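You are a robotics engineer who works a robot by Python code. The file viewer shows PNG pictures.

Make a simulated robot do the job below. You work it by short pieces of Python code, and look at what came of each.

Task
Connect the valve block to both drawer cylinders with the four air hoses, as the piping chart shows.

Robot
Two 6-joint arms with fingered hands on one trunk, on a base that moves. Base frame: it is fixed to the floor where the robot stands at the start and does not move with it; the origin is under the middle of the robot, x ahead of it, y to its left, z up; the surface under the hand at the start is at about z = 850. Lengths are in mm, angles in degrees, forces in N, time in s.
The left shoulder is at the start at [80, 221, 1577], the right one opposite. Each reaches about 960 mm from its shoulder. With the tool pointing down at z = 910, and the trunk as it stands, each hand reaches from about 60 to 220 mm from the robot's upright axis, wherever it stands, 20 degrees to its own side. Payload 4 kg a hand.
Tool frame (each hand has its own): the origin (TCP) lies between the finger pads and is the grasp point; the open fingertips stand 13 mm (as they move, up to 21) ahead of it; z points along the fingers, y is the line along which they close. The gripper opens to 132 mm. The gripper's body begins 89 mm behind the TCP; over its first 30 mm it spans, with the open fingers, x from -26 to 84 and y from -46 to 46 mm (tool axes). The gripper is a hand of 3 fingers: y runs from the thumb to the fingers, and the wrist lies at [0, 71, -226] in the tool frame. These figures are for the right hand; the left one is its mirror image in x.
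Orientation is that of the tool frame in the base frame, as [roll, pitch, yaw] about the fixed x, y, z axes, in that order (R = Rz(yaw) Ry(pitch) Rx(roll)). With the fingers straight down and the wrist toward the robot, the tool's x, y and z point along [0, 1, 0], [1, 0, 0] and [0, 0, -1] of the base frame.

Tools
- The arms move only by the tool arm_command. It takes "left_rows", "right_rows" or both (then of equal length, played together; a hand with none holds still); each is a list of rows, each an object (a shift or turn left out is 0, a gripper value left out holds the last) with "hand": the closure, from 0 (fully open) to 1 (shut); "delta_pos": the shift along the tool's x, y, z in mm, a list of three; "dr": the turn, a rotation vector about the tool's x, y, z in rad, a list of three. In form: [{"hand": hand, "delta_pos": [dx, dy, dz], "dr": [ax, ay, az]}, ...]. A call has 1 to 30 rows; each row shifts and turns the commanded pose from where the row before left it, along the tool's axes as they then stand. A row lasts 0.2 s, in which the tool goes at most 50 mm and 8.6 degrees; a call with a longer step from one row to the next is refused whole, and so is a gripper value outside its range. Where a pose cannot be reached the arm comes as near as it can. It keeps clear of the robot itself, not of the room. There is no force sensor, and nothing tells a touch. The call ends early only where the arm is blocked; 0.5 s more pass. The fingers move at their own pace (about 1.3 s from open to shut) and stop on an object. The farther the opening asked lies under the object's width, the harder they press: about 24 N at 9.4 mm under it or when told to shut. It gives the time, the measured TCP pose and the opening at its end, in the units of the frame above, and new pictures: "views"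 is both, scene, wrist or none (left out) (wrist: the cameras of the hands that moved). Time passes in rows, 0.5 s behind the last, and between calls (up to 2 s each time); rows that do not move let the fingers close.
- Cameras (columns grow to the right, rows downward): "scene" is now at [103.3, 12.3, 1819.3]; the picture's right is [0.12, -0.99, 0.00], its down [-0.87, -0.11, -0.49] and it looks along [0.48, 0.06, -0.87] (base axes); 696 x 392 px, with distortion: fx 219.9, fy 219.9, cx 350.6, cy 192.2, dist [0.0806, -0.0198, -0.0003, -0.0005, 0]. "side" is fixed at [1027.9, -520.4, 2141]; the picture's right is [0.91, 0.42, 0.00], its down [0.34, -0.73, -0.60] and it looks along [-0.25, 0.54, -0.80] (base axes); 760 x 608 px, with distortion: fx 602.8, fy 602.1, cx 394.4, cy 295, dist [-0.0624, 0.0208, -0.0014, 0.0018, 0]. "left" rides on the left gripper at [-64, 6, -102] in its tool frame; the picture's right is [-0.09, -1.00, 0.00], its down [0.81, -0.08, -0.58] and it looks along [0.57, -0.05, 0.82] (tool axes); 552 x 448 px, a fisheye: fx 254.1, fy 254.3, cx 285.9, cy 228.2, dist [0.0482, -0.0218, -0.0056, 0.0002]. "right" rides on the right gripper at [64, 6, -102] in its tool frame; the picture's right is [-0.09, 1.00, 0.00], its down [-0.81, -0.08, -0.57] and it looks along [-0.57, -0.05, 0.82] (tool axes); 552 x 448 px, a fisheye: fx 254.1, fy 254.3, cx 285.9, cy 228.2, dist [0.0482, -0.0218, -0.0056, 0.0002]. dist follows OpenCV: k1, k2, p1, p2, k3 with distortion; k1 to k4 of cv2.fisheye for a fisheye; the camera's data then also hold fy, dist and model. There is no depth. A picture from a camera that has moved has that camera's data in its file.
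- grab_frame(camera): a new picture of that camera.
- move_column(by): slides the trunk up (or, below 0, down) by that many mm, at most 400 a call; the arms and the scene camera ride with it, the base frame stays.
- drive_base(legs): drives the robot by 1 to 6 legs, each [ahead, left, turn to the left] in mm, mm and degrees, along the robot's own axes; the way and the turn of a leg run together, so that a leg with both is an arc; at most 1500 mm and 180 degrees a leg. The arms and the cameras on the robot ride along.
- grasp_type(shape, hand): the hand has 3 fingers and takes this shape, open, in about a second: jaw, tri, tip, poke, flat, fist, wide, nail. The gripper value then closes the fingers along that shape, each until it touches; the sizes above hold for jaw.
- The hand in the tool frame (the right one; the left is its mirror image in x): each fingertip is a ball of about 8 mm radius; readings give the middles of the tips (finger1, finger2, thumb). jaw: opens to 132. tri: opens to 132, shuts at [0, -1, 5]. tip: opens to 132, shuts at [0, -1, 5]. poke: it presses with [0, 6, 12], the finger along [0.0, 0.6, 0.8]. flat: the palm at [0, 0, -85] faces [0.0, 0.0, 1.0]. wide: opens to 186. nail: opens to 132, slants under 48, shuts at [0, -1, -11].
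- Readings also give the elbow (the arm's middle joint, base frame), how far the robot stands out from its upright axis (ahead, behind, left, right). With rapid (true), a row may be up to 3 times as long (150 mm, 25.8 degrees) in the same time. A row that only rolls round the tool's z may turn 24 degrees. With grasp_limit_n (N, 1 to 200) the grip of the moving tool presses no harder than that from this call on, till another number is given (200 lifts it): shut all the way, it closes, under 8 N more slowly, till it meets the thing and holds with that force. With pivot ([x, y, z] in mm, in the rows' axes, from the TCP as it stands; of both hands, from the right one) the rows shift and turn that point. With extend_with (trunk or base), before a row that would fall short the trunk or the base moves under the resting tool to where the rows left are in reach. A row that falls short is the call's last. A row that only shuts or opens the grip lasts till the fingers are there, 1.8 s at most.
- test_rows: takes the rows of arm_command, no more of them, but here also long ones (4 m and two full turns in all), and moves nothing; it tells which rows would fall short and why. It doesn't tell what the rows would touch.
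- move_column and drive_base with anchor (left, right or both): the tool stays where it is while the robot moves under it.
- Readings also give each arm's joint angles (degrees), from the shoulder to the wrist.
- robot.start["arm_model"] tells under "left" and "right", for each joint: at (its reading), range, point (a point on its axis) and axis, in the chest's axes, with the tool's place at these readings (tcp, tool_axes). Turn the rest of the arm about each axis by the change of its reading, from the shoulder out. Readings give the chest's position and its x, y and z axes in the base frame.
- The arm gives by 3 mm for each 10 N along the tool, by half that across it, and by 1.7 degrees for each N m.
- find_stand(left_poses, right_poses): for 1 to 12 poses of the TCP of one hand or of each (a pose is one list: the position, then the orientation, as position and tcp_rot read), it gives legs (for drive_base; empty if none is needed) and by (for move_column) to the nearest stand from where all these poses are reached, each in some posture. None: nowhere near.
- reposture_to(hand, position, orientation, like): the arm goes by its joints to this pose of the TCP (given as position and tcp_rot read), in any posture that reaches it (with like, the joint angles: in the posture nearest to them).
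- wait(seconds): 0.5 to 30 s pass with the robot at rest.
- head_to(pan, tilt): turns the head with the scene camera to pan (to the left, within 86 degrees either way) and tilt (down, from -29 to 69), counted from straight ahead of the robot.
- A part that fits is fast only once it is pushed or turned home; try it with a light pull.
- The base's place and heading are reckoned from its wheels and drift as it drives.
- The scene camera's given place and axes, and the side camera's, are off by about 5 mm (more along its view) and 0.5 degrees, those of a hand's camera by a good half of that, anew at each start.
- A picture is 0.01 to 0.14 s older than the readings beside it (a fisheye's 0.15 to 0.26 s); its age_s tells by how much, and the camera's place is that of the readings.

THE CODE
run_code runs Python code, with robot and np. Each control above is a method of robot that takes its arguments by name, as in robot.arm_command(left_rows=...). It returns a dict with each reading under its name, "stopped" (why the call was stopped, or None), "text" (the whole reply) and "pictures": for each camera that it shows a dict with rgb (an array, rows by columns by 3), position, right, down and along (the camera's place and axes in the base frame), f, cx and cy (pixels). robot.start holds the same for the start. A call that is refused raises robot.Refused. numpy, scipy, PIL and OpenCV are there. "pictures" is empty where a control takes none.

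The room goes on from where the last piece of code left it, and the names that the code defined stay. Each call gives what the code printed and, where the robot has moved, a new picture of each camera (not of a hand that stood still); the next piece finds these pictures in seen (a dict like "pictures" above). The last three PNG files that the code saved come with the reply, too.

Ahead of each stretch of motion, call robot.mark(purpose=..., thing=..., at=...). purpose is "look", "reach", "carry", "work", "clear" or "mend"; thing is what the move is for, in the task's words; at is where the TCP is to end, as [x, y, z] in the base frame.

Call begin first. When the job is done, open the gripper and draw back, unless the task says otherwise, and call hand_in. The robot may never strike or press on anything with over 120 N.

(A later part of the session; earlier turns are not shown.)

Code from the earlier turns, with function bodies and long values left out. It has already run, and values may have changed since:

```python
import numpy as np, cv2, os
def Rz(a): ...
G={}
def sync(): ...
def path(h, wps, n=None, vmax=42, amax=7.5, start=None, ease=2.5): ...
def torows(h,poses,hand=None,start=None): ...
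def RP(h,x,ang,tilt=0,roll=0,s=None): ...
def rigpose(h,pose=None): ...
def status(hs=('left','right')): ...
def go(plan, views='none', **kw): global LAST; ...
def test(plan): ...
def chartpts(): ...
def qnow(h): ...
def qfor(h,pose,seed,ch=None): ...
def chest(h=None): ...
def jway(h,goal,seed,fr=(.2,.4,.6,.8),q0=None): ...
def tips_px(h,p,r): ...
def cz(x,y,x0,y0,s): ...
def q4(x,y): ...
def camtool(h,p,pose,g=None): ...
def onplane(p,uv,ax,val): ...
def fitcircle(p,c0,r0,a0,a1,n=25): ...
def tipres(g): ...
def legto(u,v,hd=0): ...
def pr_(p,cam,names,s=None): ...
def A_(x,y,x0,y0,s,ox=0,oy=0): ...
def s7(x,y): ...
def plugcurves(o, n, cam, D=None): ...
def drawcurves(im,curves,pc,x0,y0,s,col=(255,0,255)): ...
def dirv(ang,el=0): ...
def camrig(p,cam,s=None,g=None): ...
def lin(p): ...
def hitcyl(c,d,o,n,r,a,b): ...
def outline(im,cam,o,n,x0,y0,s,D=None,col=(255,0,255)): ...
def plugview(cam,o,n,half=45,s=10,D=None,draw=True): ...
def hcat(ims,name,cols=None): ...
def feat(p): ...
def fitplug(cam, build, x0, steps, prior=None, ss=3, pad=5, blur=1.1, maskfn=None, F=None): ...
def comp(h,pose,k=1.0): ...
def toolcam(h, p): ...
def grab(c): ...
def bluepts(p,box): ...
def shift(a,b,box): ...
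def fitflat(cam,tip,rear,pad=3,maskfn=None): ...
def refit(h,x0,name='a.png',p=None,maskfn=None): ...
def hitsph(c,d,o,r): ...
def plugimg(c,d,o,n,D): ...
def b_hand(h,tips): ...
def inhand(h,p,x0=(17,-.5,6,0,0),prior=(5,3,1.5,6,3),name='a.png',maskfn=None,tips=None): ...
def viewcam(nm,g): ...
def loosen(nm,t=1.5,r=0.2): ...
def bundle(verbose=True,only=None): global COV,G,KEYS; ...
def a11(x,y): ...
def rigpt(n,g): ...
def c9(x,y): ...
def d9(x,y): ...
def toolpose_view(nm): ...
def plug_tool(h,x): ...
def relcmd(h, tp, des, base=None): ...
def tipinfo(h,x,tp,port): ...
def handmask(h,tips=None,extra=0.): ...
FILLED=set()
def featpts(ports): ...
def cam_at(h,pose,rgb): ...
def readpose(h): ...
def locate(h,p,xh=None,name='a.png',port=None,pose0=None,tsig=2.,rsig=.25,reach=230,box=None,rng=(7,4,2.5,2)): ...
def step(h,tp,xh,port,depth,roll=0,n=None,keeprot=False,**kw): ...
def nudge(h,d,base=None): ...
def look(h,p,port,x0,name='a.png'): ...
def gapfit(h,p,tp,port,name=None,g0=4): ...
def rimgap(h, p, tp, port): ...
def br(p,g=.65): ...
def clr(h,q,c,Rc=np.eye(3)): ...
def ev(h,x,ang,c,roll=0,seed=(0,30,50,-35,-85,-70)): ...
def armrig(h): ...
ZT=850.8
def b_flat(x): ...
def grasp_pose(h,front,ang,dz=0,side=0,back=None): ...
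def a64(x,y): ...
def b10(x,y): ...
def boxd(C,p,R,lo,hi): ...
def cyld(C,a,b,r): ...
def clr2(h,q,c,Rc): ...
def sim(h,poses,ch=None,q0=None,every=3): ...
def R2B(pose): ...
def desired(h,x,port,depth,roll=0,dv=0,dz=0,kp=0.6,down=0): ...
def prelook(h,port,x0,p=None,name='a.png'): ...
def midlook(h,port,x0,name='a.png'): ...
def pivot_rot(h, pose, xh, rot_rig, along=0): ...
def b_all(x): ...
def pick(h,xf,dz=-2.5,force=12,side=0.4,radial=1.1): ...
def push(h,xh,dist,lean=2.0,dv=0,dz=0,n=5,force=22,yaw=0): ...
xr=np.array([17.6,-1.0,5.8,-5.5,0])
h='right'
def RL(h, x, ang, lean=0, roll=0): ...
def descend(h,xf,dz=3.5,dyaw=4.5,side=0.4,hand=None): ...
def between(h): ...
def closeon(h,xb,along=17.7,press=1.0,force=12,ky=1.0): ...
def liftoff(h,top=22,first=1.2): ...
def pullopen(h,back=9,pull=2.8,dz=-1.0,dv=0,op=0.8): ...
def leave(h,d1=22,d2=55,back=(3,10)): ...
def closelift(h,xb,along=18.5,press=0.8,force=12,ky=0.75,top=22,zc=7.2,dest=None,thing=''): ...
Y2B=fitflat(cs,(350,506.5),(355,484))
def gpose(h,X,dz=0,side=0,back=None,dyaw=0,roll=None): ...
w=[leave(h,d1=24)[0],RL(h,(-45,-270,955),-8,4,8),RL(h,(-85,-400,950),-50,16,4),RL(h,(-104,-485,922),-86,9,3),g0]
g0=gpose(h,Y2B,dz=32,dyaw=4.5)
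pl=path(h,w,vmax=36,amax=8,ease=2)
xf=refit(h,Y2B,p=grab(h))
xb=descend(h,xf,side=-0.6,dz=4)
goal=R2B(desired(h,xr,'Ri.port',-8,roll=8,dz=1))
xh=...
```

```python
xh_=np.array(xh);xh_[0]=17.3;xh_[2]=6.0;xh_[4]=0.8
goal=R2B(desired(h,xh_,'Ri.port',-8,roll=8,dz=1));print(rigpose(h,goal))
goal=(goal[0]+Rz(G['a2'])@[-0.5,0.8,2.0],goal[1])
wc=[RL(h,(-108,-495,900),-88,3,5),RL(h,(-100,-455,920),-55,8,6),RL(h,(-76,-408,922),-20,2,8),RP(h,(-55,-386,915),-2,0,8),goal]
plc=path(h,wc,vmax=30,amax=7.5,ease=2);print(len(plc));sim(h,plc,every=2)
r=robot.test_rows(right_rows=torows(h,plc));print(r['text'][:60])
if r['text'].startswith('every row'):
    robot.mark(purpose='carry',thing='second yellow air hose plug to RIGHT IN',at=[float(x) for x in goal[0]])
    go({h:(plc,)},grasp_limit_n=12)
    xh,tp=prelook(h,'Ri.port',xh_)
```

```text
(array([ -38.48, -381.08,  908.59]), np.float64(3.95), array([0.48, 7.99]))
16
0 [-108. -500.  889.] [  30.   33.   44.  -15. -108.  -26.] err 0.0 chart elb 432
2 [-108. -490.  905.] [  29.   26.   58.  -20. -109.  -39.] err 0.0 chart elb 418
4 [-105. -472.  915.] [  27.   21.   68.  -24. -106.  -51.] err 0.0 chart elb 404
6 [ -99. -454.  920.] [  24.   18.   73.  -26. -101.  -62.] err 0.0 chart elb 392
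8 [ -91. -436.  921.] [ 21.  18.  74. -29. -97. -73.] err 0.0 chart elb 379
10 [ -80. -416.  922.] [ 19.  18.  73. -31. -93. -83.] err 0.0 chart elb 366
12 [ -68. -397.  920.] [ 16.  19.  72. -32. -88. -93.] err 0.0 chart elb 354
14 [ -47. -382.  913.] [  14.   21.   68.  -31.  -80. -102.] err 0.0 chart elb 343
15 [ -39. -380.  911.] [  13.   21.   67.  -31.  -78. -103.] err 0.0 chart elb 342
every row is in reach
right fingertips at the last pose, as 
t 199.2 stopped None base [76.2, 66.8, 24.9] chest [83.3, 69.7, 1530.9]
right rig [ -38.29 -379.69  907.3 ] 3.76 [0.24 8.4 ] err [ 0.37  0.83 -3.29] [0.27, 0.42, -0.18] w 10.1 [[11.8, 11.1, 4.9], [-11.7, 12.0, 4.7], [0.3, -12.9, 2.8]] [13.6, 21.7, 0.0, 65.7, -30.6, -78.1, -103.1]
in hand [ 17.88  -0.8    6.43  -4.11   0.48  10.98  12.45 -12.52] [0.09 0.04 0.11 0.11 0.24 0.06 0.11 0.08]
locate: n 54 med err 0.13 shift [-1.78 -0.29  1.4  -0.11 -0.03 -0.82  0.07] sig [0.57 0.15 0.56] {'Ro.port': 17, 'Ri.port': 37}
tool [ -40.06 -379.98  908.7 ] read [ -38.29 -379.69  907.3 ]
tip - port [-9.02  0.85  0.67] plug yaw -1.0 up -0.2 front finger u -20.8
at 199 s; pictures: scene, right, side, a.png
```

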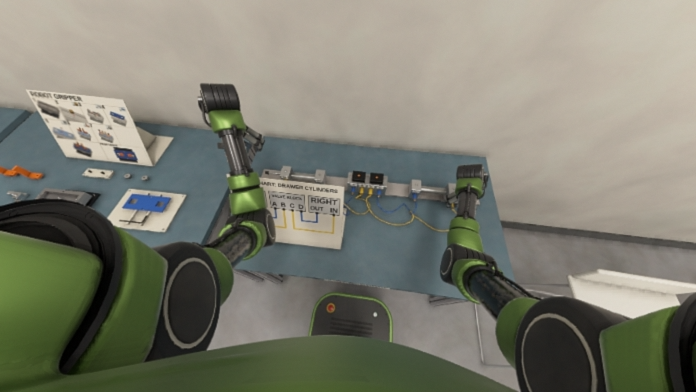

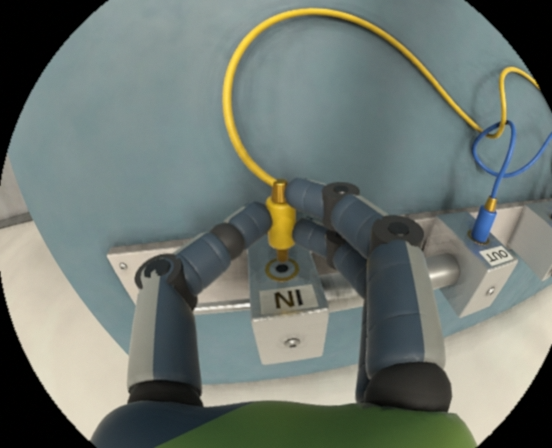

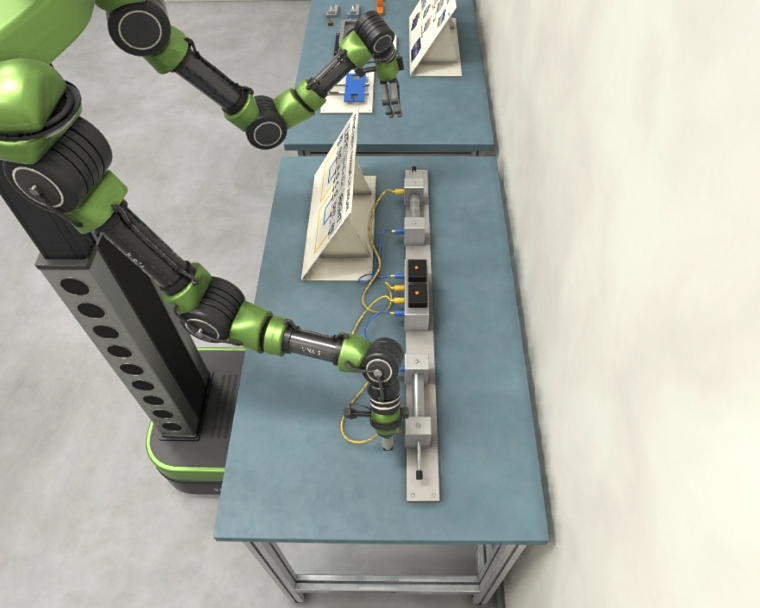

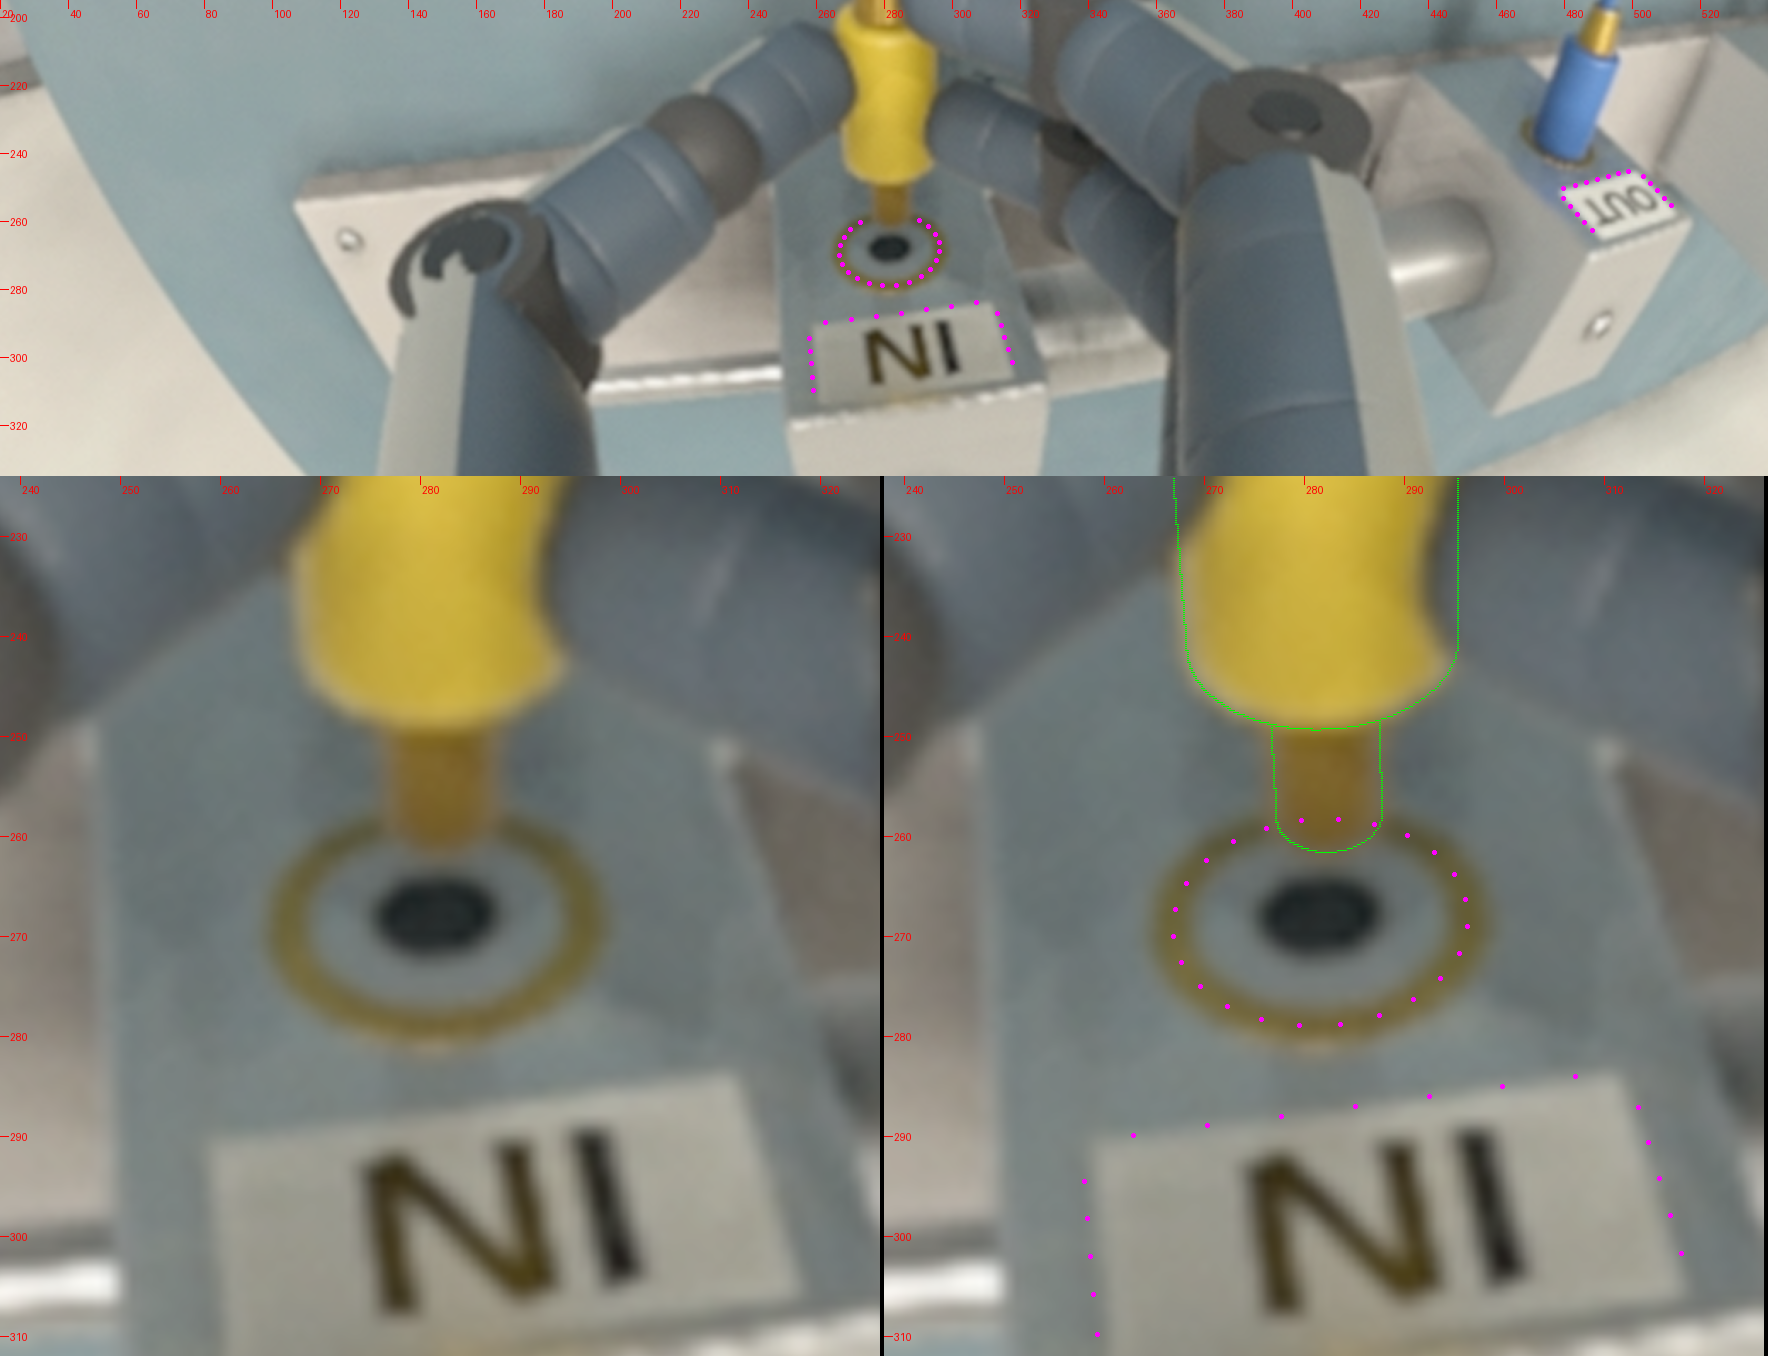

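```python
robot.mark(purpose='work',thing='push the yellow plug into RIGHT IN',at=[float(x) for x in R2B(desired(h,xh,'Ri.port',13,roll=8))[0]])
c1=relcmd(h,tp,desired(h,xh,'Ri.port',-2.6,roll=8,dz=1.0))
go({h:(path(h,[c1],n=2,ease=1),)})
xh,tp=prelook(h,'Ri.port',xh)
```

```text
t 199.9 stopped None base [76.2, 66.8, 24.9] chest [84.2, 70.3, 1530.3]
right rig [ -32.92 -381.21  906.9 ] 4.96 [0.04 7.61] err [-0.55  0.26 -4.01] [-0.22, 0.29, -0.07] w 10.1 [[11.8, 11.1, 4.9], [-11.7, 12.0, 4.7], [0.3, -12.9, 2.8]] [13.3, 22.8, 0.0, 64.0, -31.1, -77.0, -103.5]
in hand [ 18.17  -0.75   6.4   -3.86   0.27  10.99  12.4  -12.5 ] [0.09 0.04 0.12 0.12 0.25 0.06 0.11 0.08]
locate: n 54 med err 0.12 shift [-2.47  0.05  1.41  0.05 -0.08 -1.11  0.04] sig [0.53 0.12 0.54] {'Ro.port': 17, 'Ri.port': 37}
tool [ -35.39 -381.16  908.31] read [ -32.92 -381.21  906.9 ]
tip - port [-4.08  0.19  0.36] plug yaw 0.1 up 0.0 front finger u -16.3
at 200 s; pictures: scene, right, side, a.png
```

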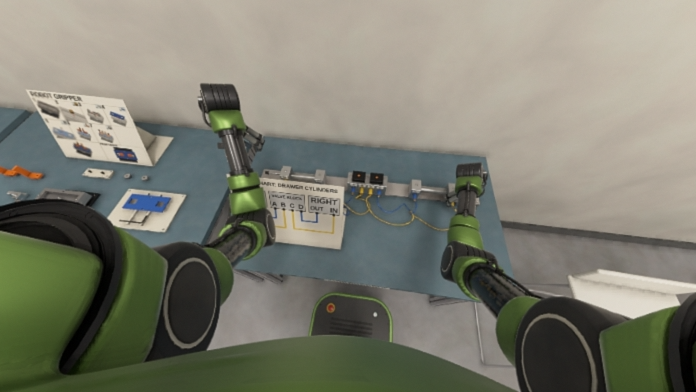

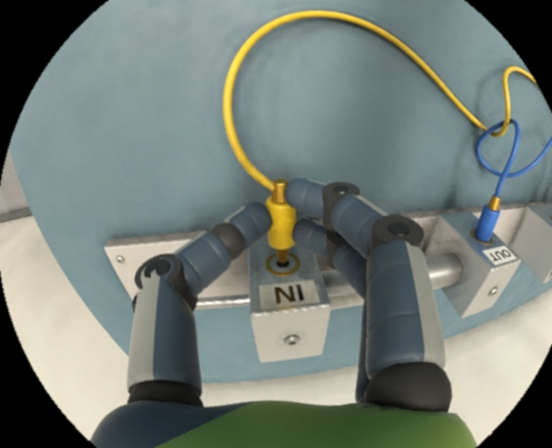

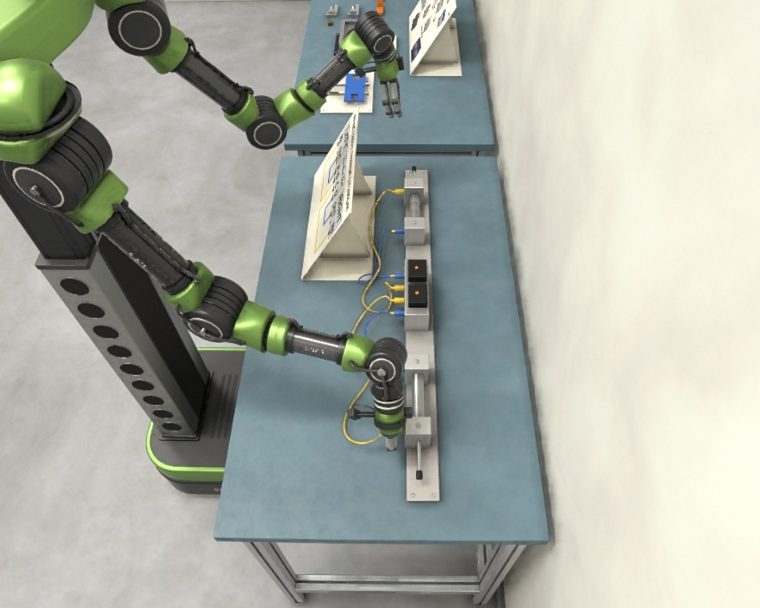

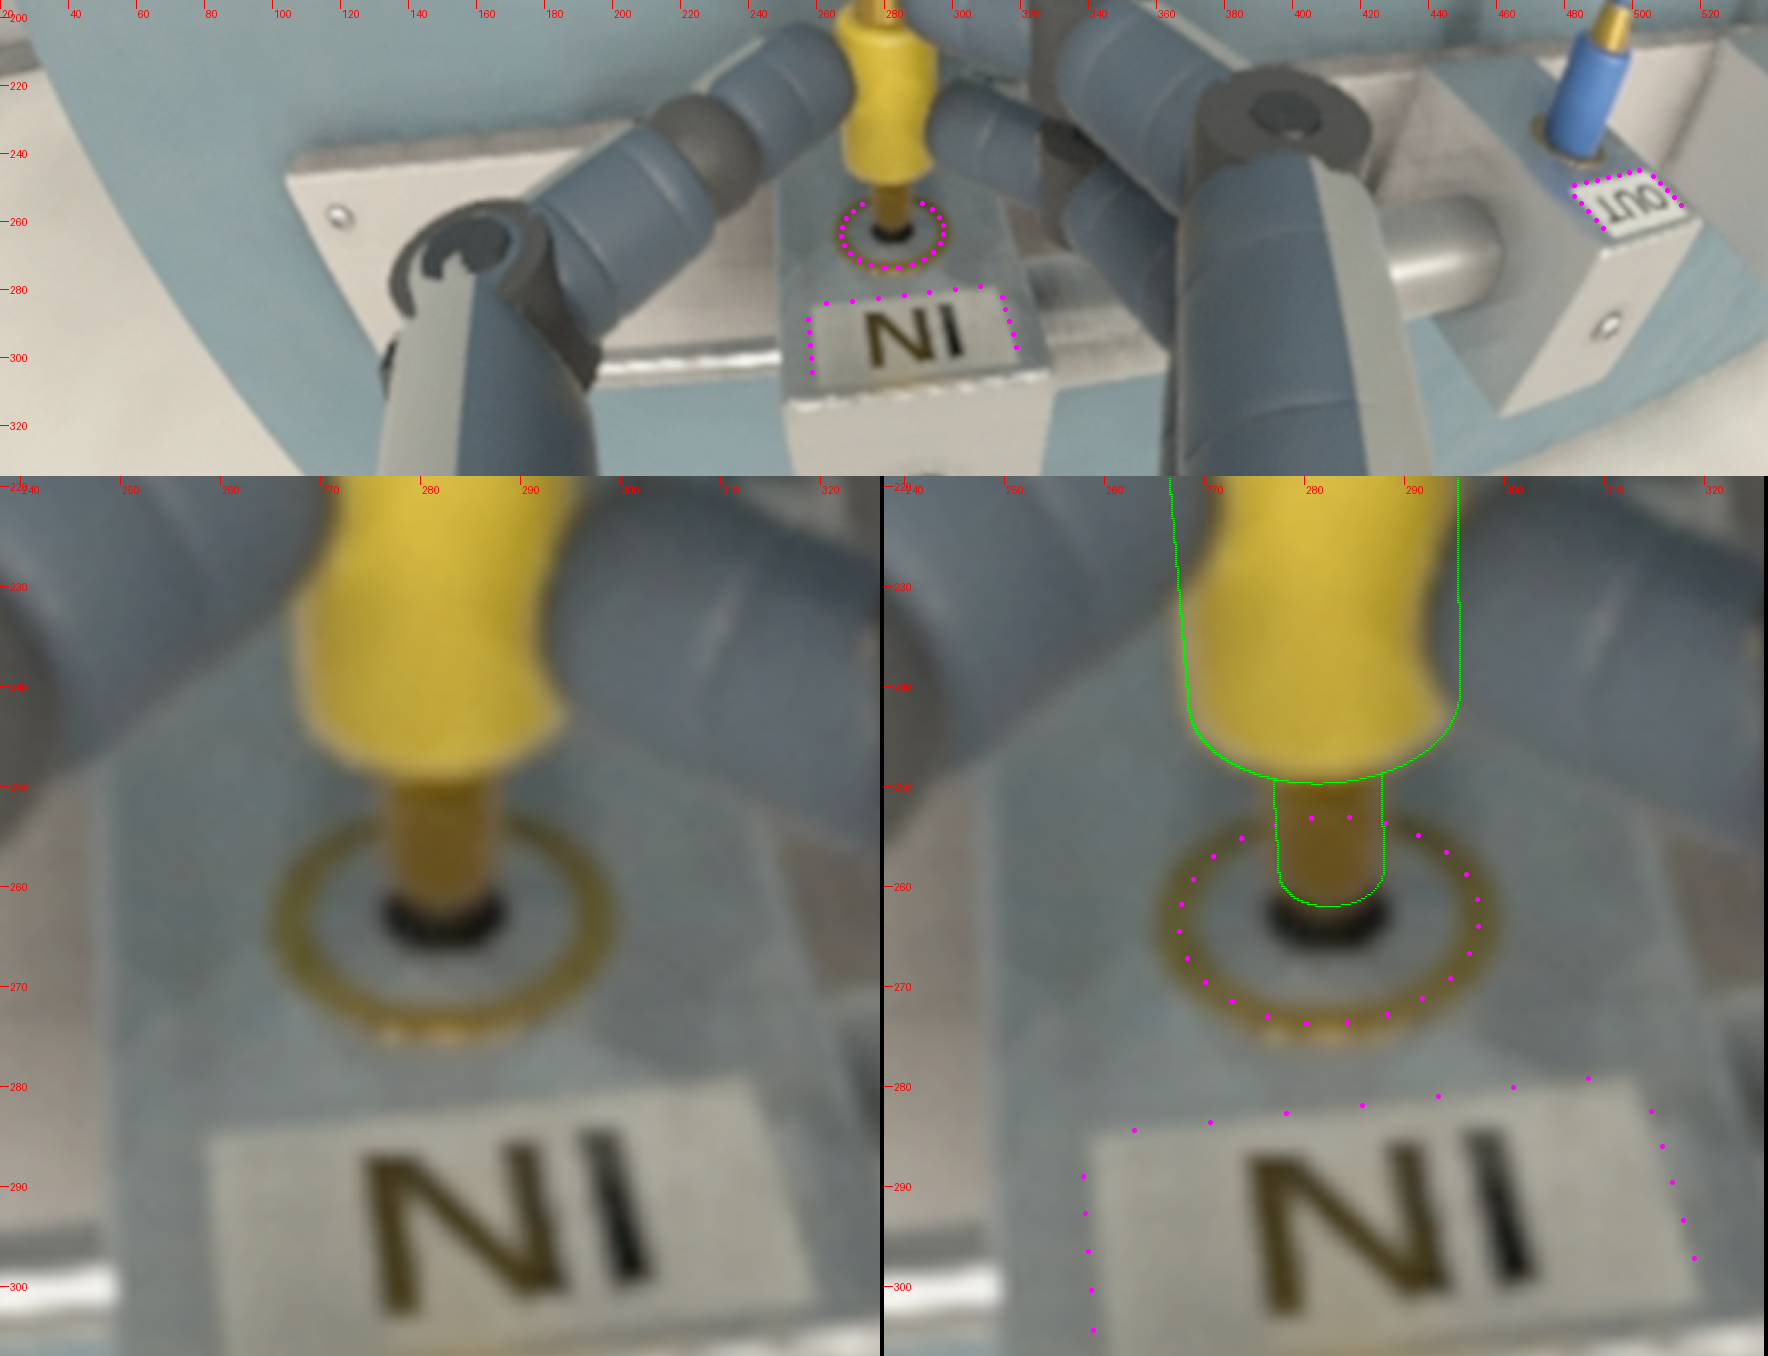

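```python
go({h:([nudge(h,(3,-0.1,0.4)),nudge(h,(6,-0.1,0.5)),nudge(h,(8.8,-0.1,0.5))],)})
xh,tp=midlook(h,'Ri.port',xh)
```

```text
t 201.1 stopped None base [76.1, 66.8, 24.9] chest [83.0, 71.7, 1528.9]
right rig [ -25.32 -382.9   907.5 ] 4.96 [-0.17  7.69] err [-0.96 -1.69 -3.91] [-0.23, 0.51, -0.07] w 10.1 [[11.8, 11.1, 4.9], [-11.7, 12.0, 4.7], [0.3, -12.9, 2.8]] [13.1, 24.4, 0.0, 61.5, -31.3, -76.5, -103.1]
in hand [ 17.9   -0.11   5.97  -2.54  -0.25  10.98  12.2  -12.15] [0.09 0.07 0.11 0.22 0.25 0.07 0.14 0.09]
locate: n 44 med err 0.13 shift [-1.43  0.68  1.54 -0.08 -0.04 -0.47  0.03] sig [0.54 0.14 0.58] {'Ro.port': 17, 'Ri.port': 27}
tool [ -26.75 -382.22  909.04] read [ -25.32 -382.9   907.5 ] rim 2.8
tip - port [4.19 0.31 1.62] plug yaw 1.9 up 0.4 front finger u -7.9
at 201 s; pictures: scene, right, side, a.png
```

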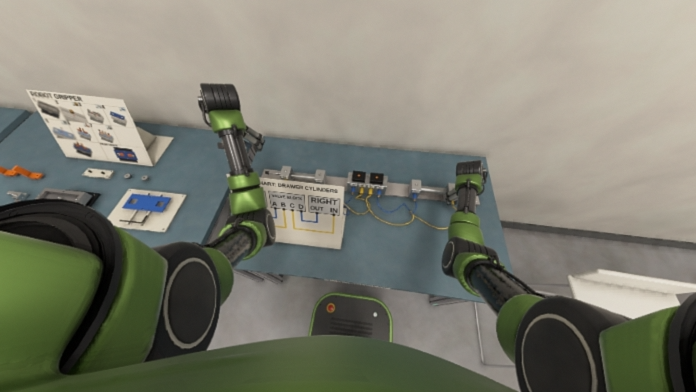

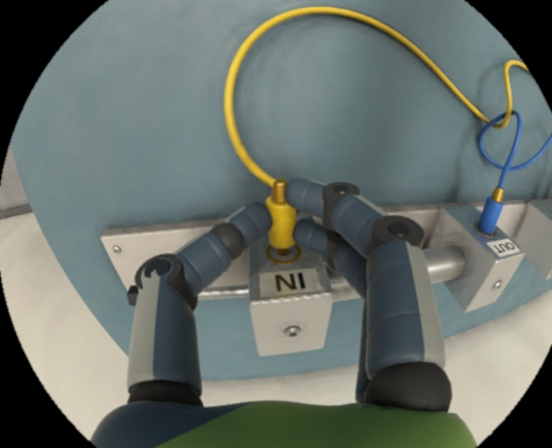

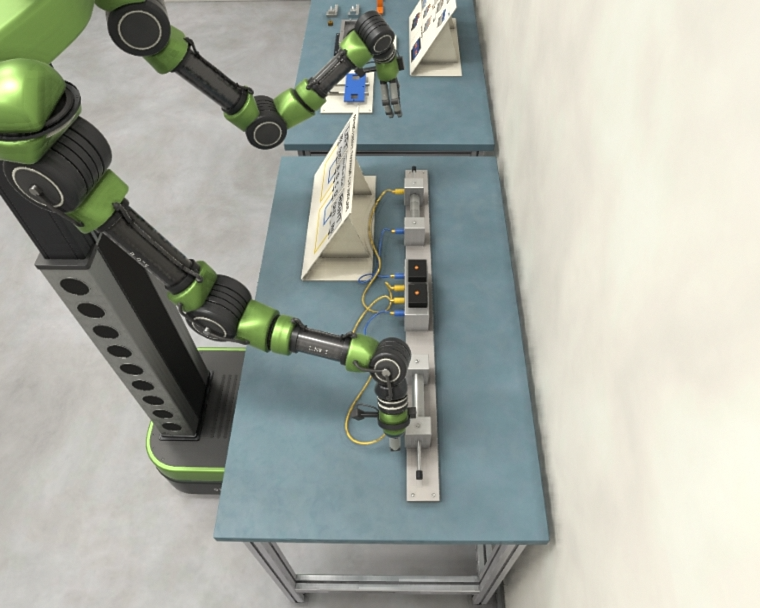

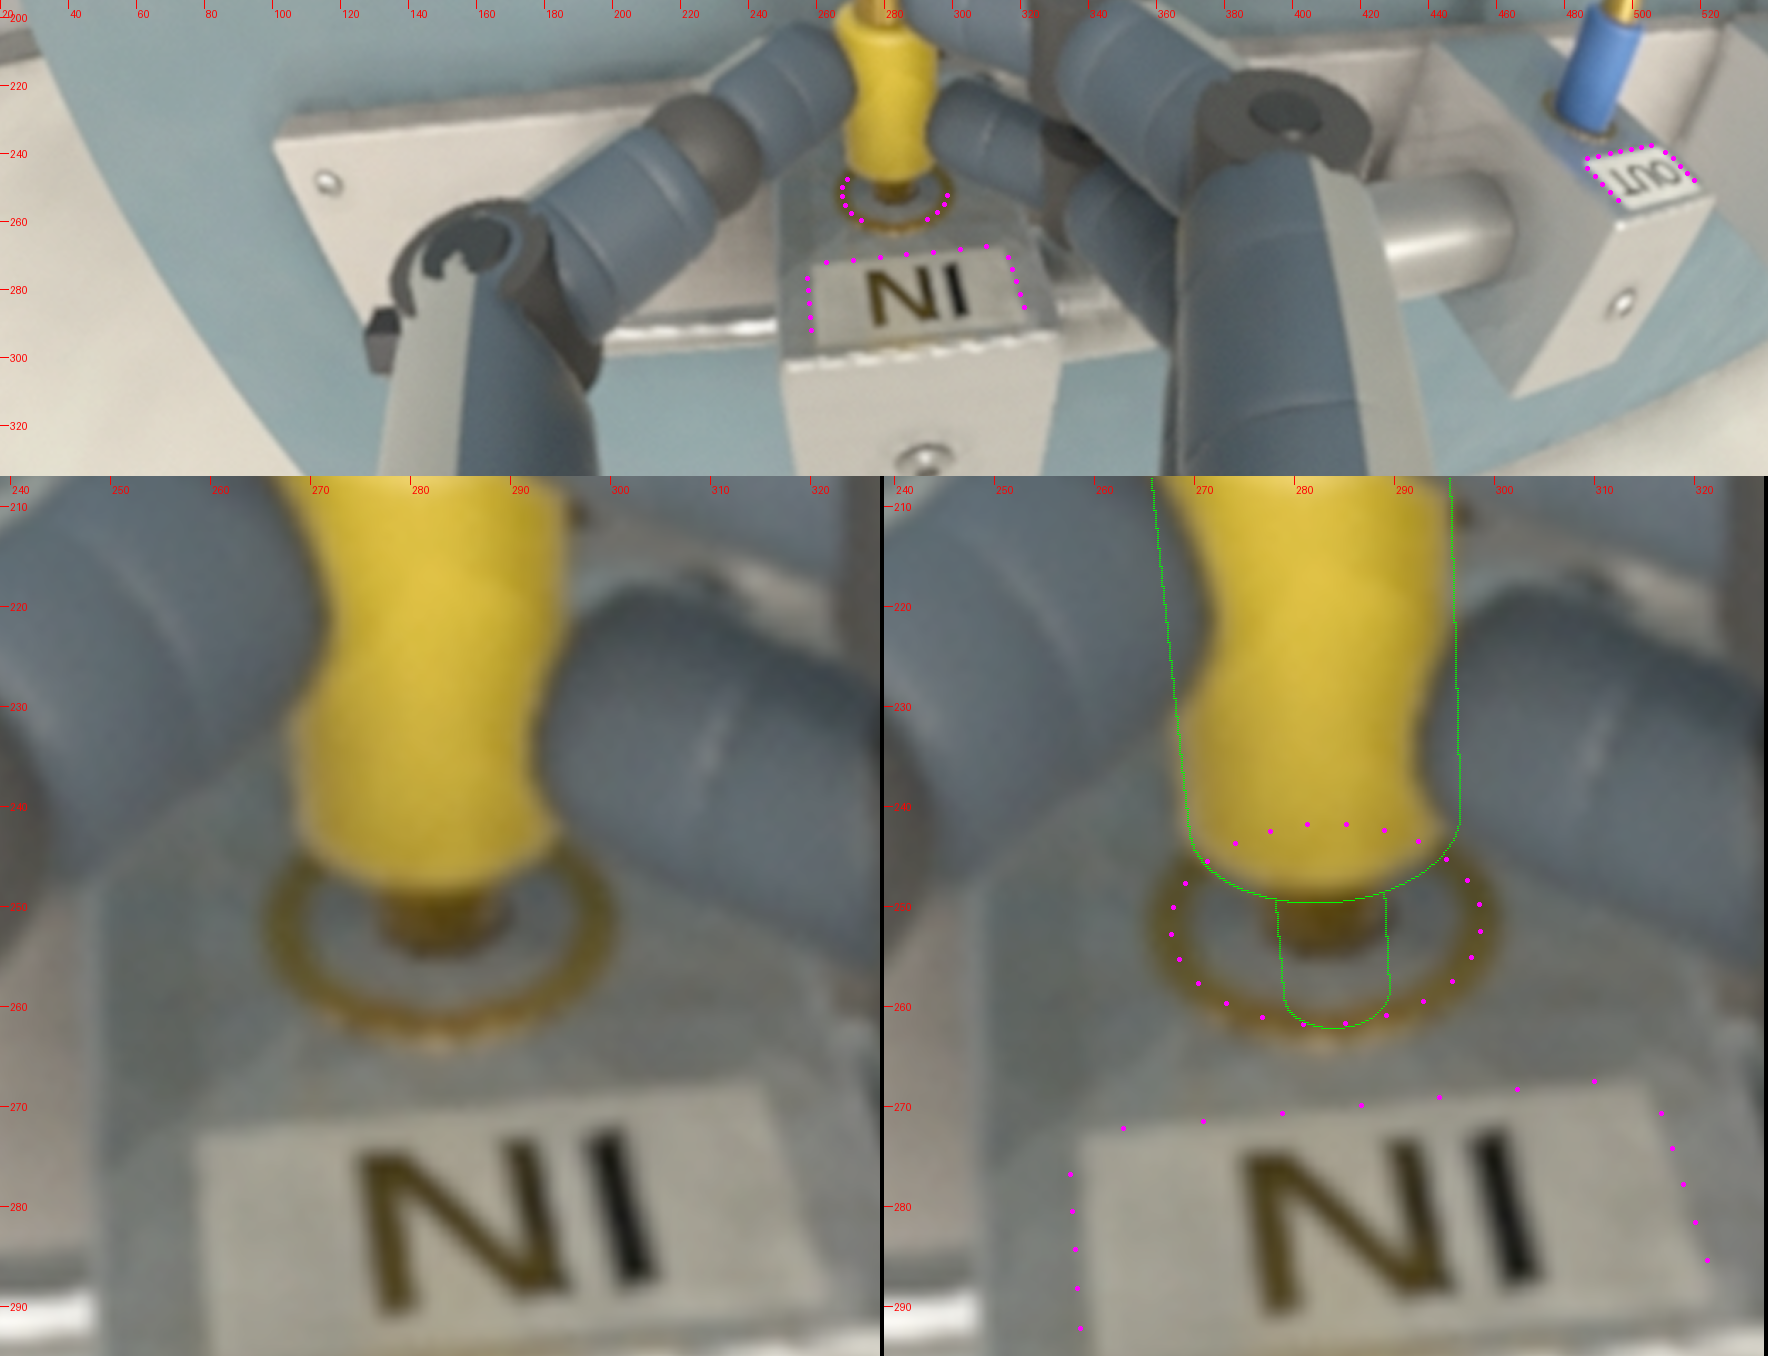

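```python
push(h,xh,16.5,lean=0.9,dv=0.2,dz=0.0,force=22,yaw=1.0)
xh2,tp=midlook(h,'Ri.port',xh)
```

```text
t 202.6 stopped None base [76.0, 66.8, 24.9] chest [78.7, 69.1, 1530.0]
right rig [ -17.16 -381.76  906.8 ] 5.56 [-0.18  7.99] err [-9.   -4.08 -4.32] [-0.32, 1.39, -0.46] w 10.9 [[11.8, 11.1, 4.9], [-11.2, 11.6, 3.7], [-0.5, -12.0, 2.8]] [13.1, 26.6, 0.0, 57.7, -31.1, -74.8, -102.7]
in hand [ 17.63  -1.31   5.6   -6.1   -0.37  10.51  12.27 -10.68] [0.09 0.08 0.11 0.24 0.24 0.08 0.12 0.1 ]
locate: n 27 med err 0.13 shift [ 0.01 -1.09  0.93  0.11 -0.03 -0.13 -0.04] sig [0.54 0.14 0.6 ] {'Ro.port': 17, 'Ri.port': 10}
tool [ -17.15 -382.84  907.73] read [ -17.16 -381.76  906.8 ] rim 10.2
tip - port [13.61 -1.82  0.47] plug yaw -0.7 up 0.1 front finger u 1.5
at 203 s; pictures: scene, right, side, a.png
```

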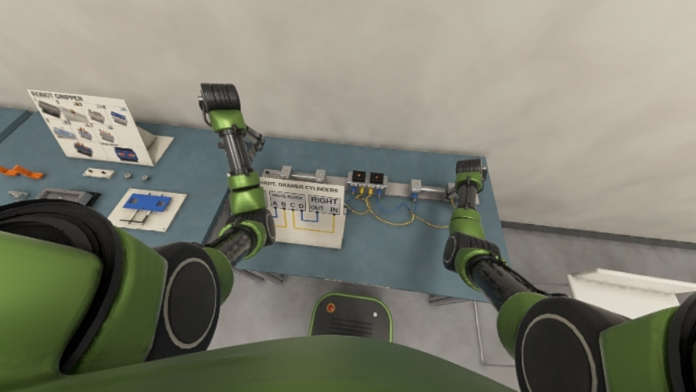

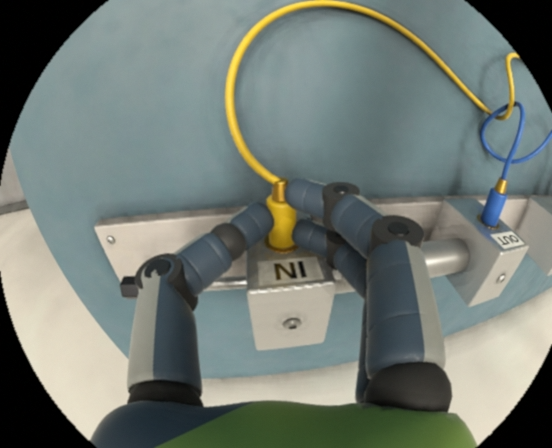

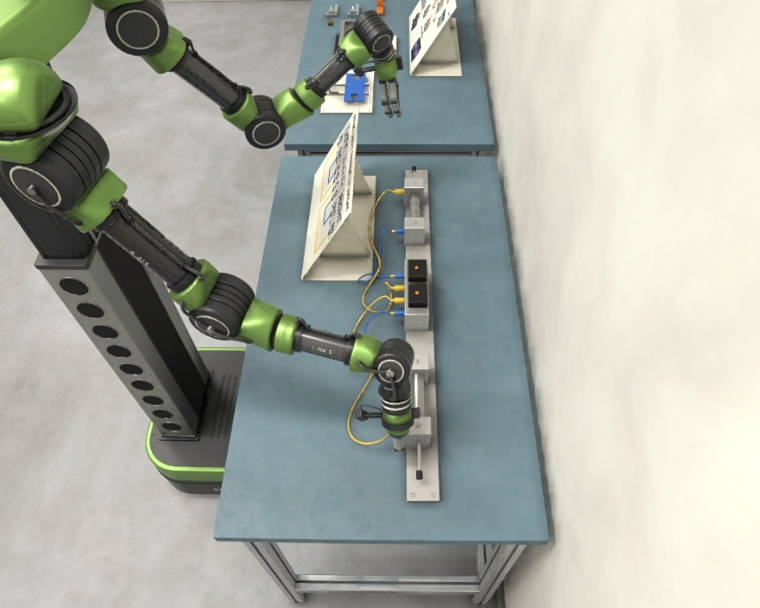

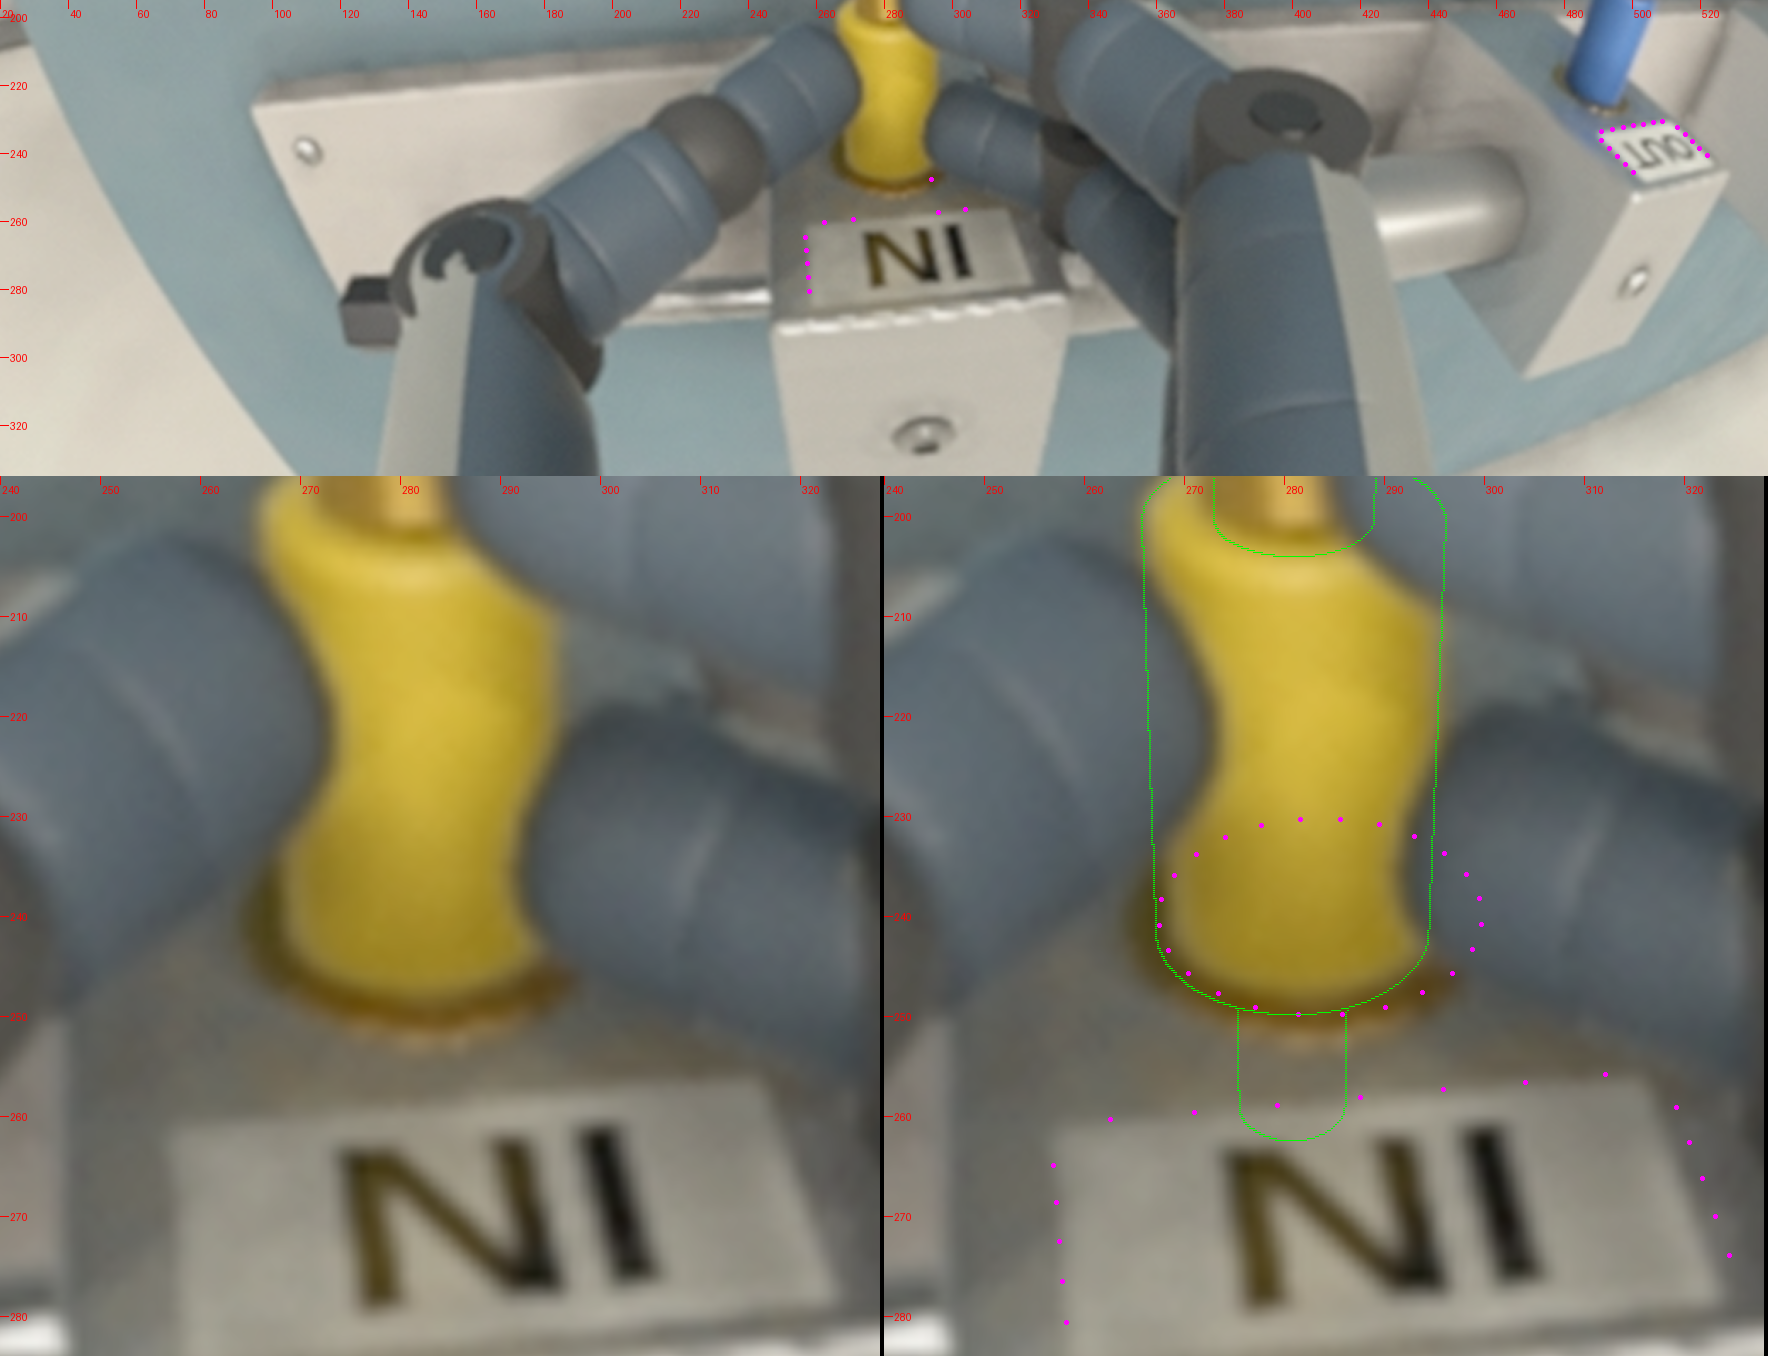

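```python
robot.mark(purpose='work',thing='light pull on the yellow plug in RIGHT IN',at=[float(x) for x in nudge(h,(-13.5,0,-0.5))[0]])
pp=pullopen(h,back=10.8,dz=-0.8,dv=0.3,op=0.78)
p=grab(h);tp=locate(h,p,None,port='Ri.port',name='a.png')
FILLED.add('Ri.port')
```

```text
t 203.9 stopped None base [76.4, 66.9, 25.0] chest [84.1, 71.3, 1530.3]
right rig [ -18.01 -381.91  908.5 ] 5.96 [1.05 8.03] err [ 2.74  0.93 -1.82] [0.26, 0.22, -0.06] w 10.3 [[11.8, 11.1, 4.9], [-11.6, 12.3, 5.6], [-0.5, -12.0, 2.8]] [13.4, 24.0, 0.0, 62.3, -30.7, -74.9, -103.5]
t 205.3 stopped None base [76.1, 66.8, 24.9] chest [83.2, 70.2, 1529.8]
right rig [ -21.27 -383.92  908.  ] 5.96 [0.77 7.9 ] err [ 0.64 -2.27 -2.32] [0.02, 0.43, -0.06] w 28.8 [[12.4, 22.7, 4.4], [-12.5, 22.6, 5.2], [0.1, -22.8, 3.8]] [13.4, 23.9, 0.0, 62.2, -30.7, -75.0, -103.6]
locate: n 51 med err 0.17 shift [-0.78  0.55  0.5  -0.17 -0.28 -0.43 -6.24] sig [0.67 0.13 0.73] {'Ro.port': 17, 'Ri.port': 34}
at 205 s; pictures: scene, right, side, a.png
```

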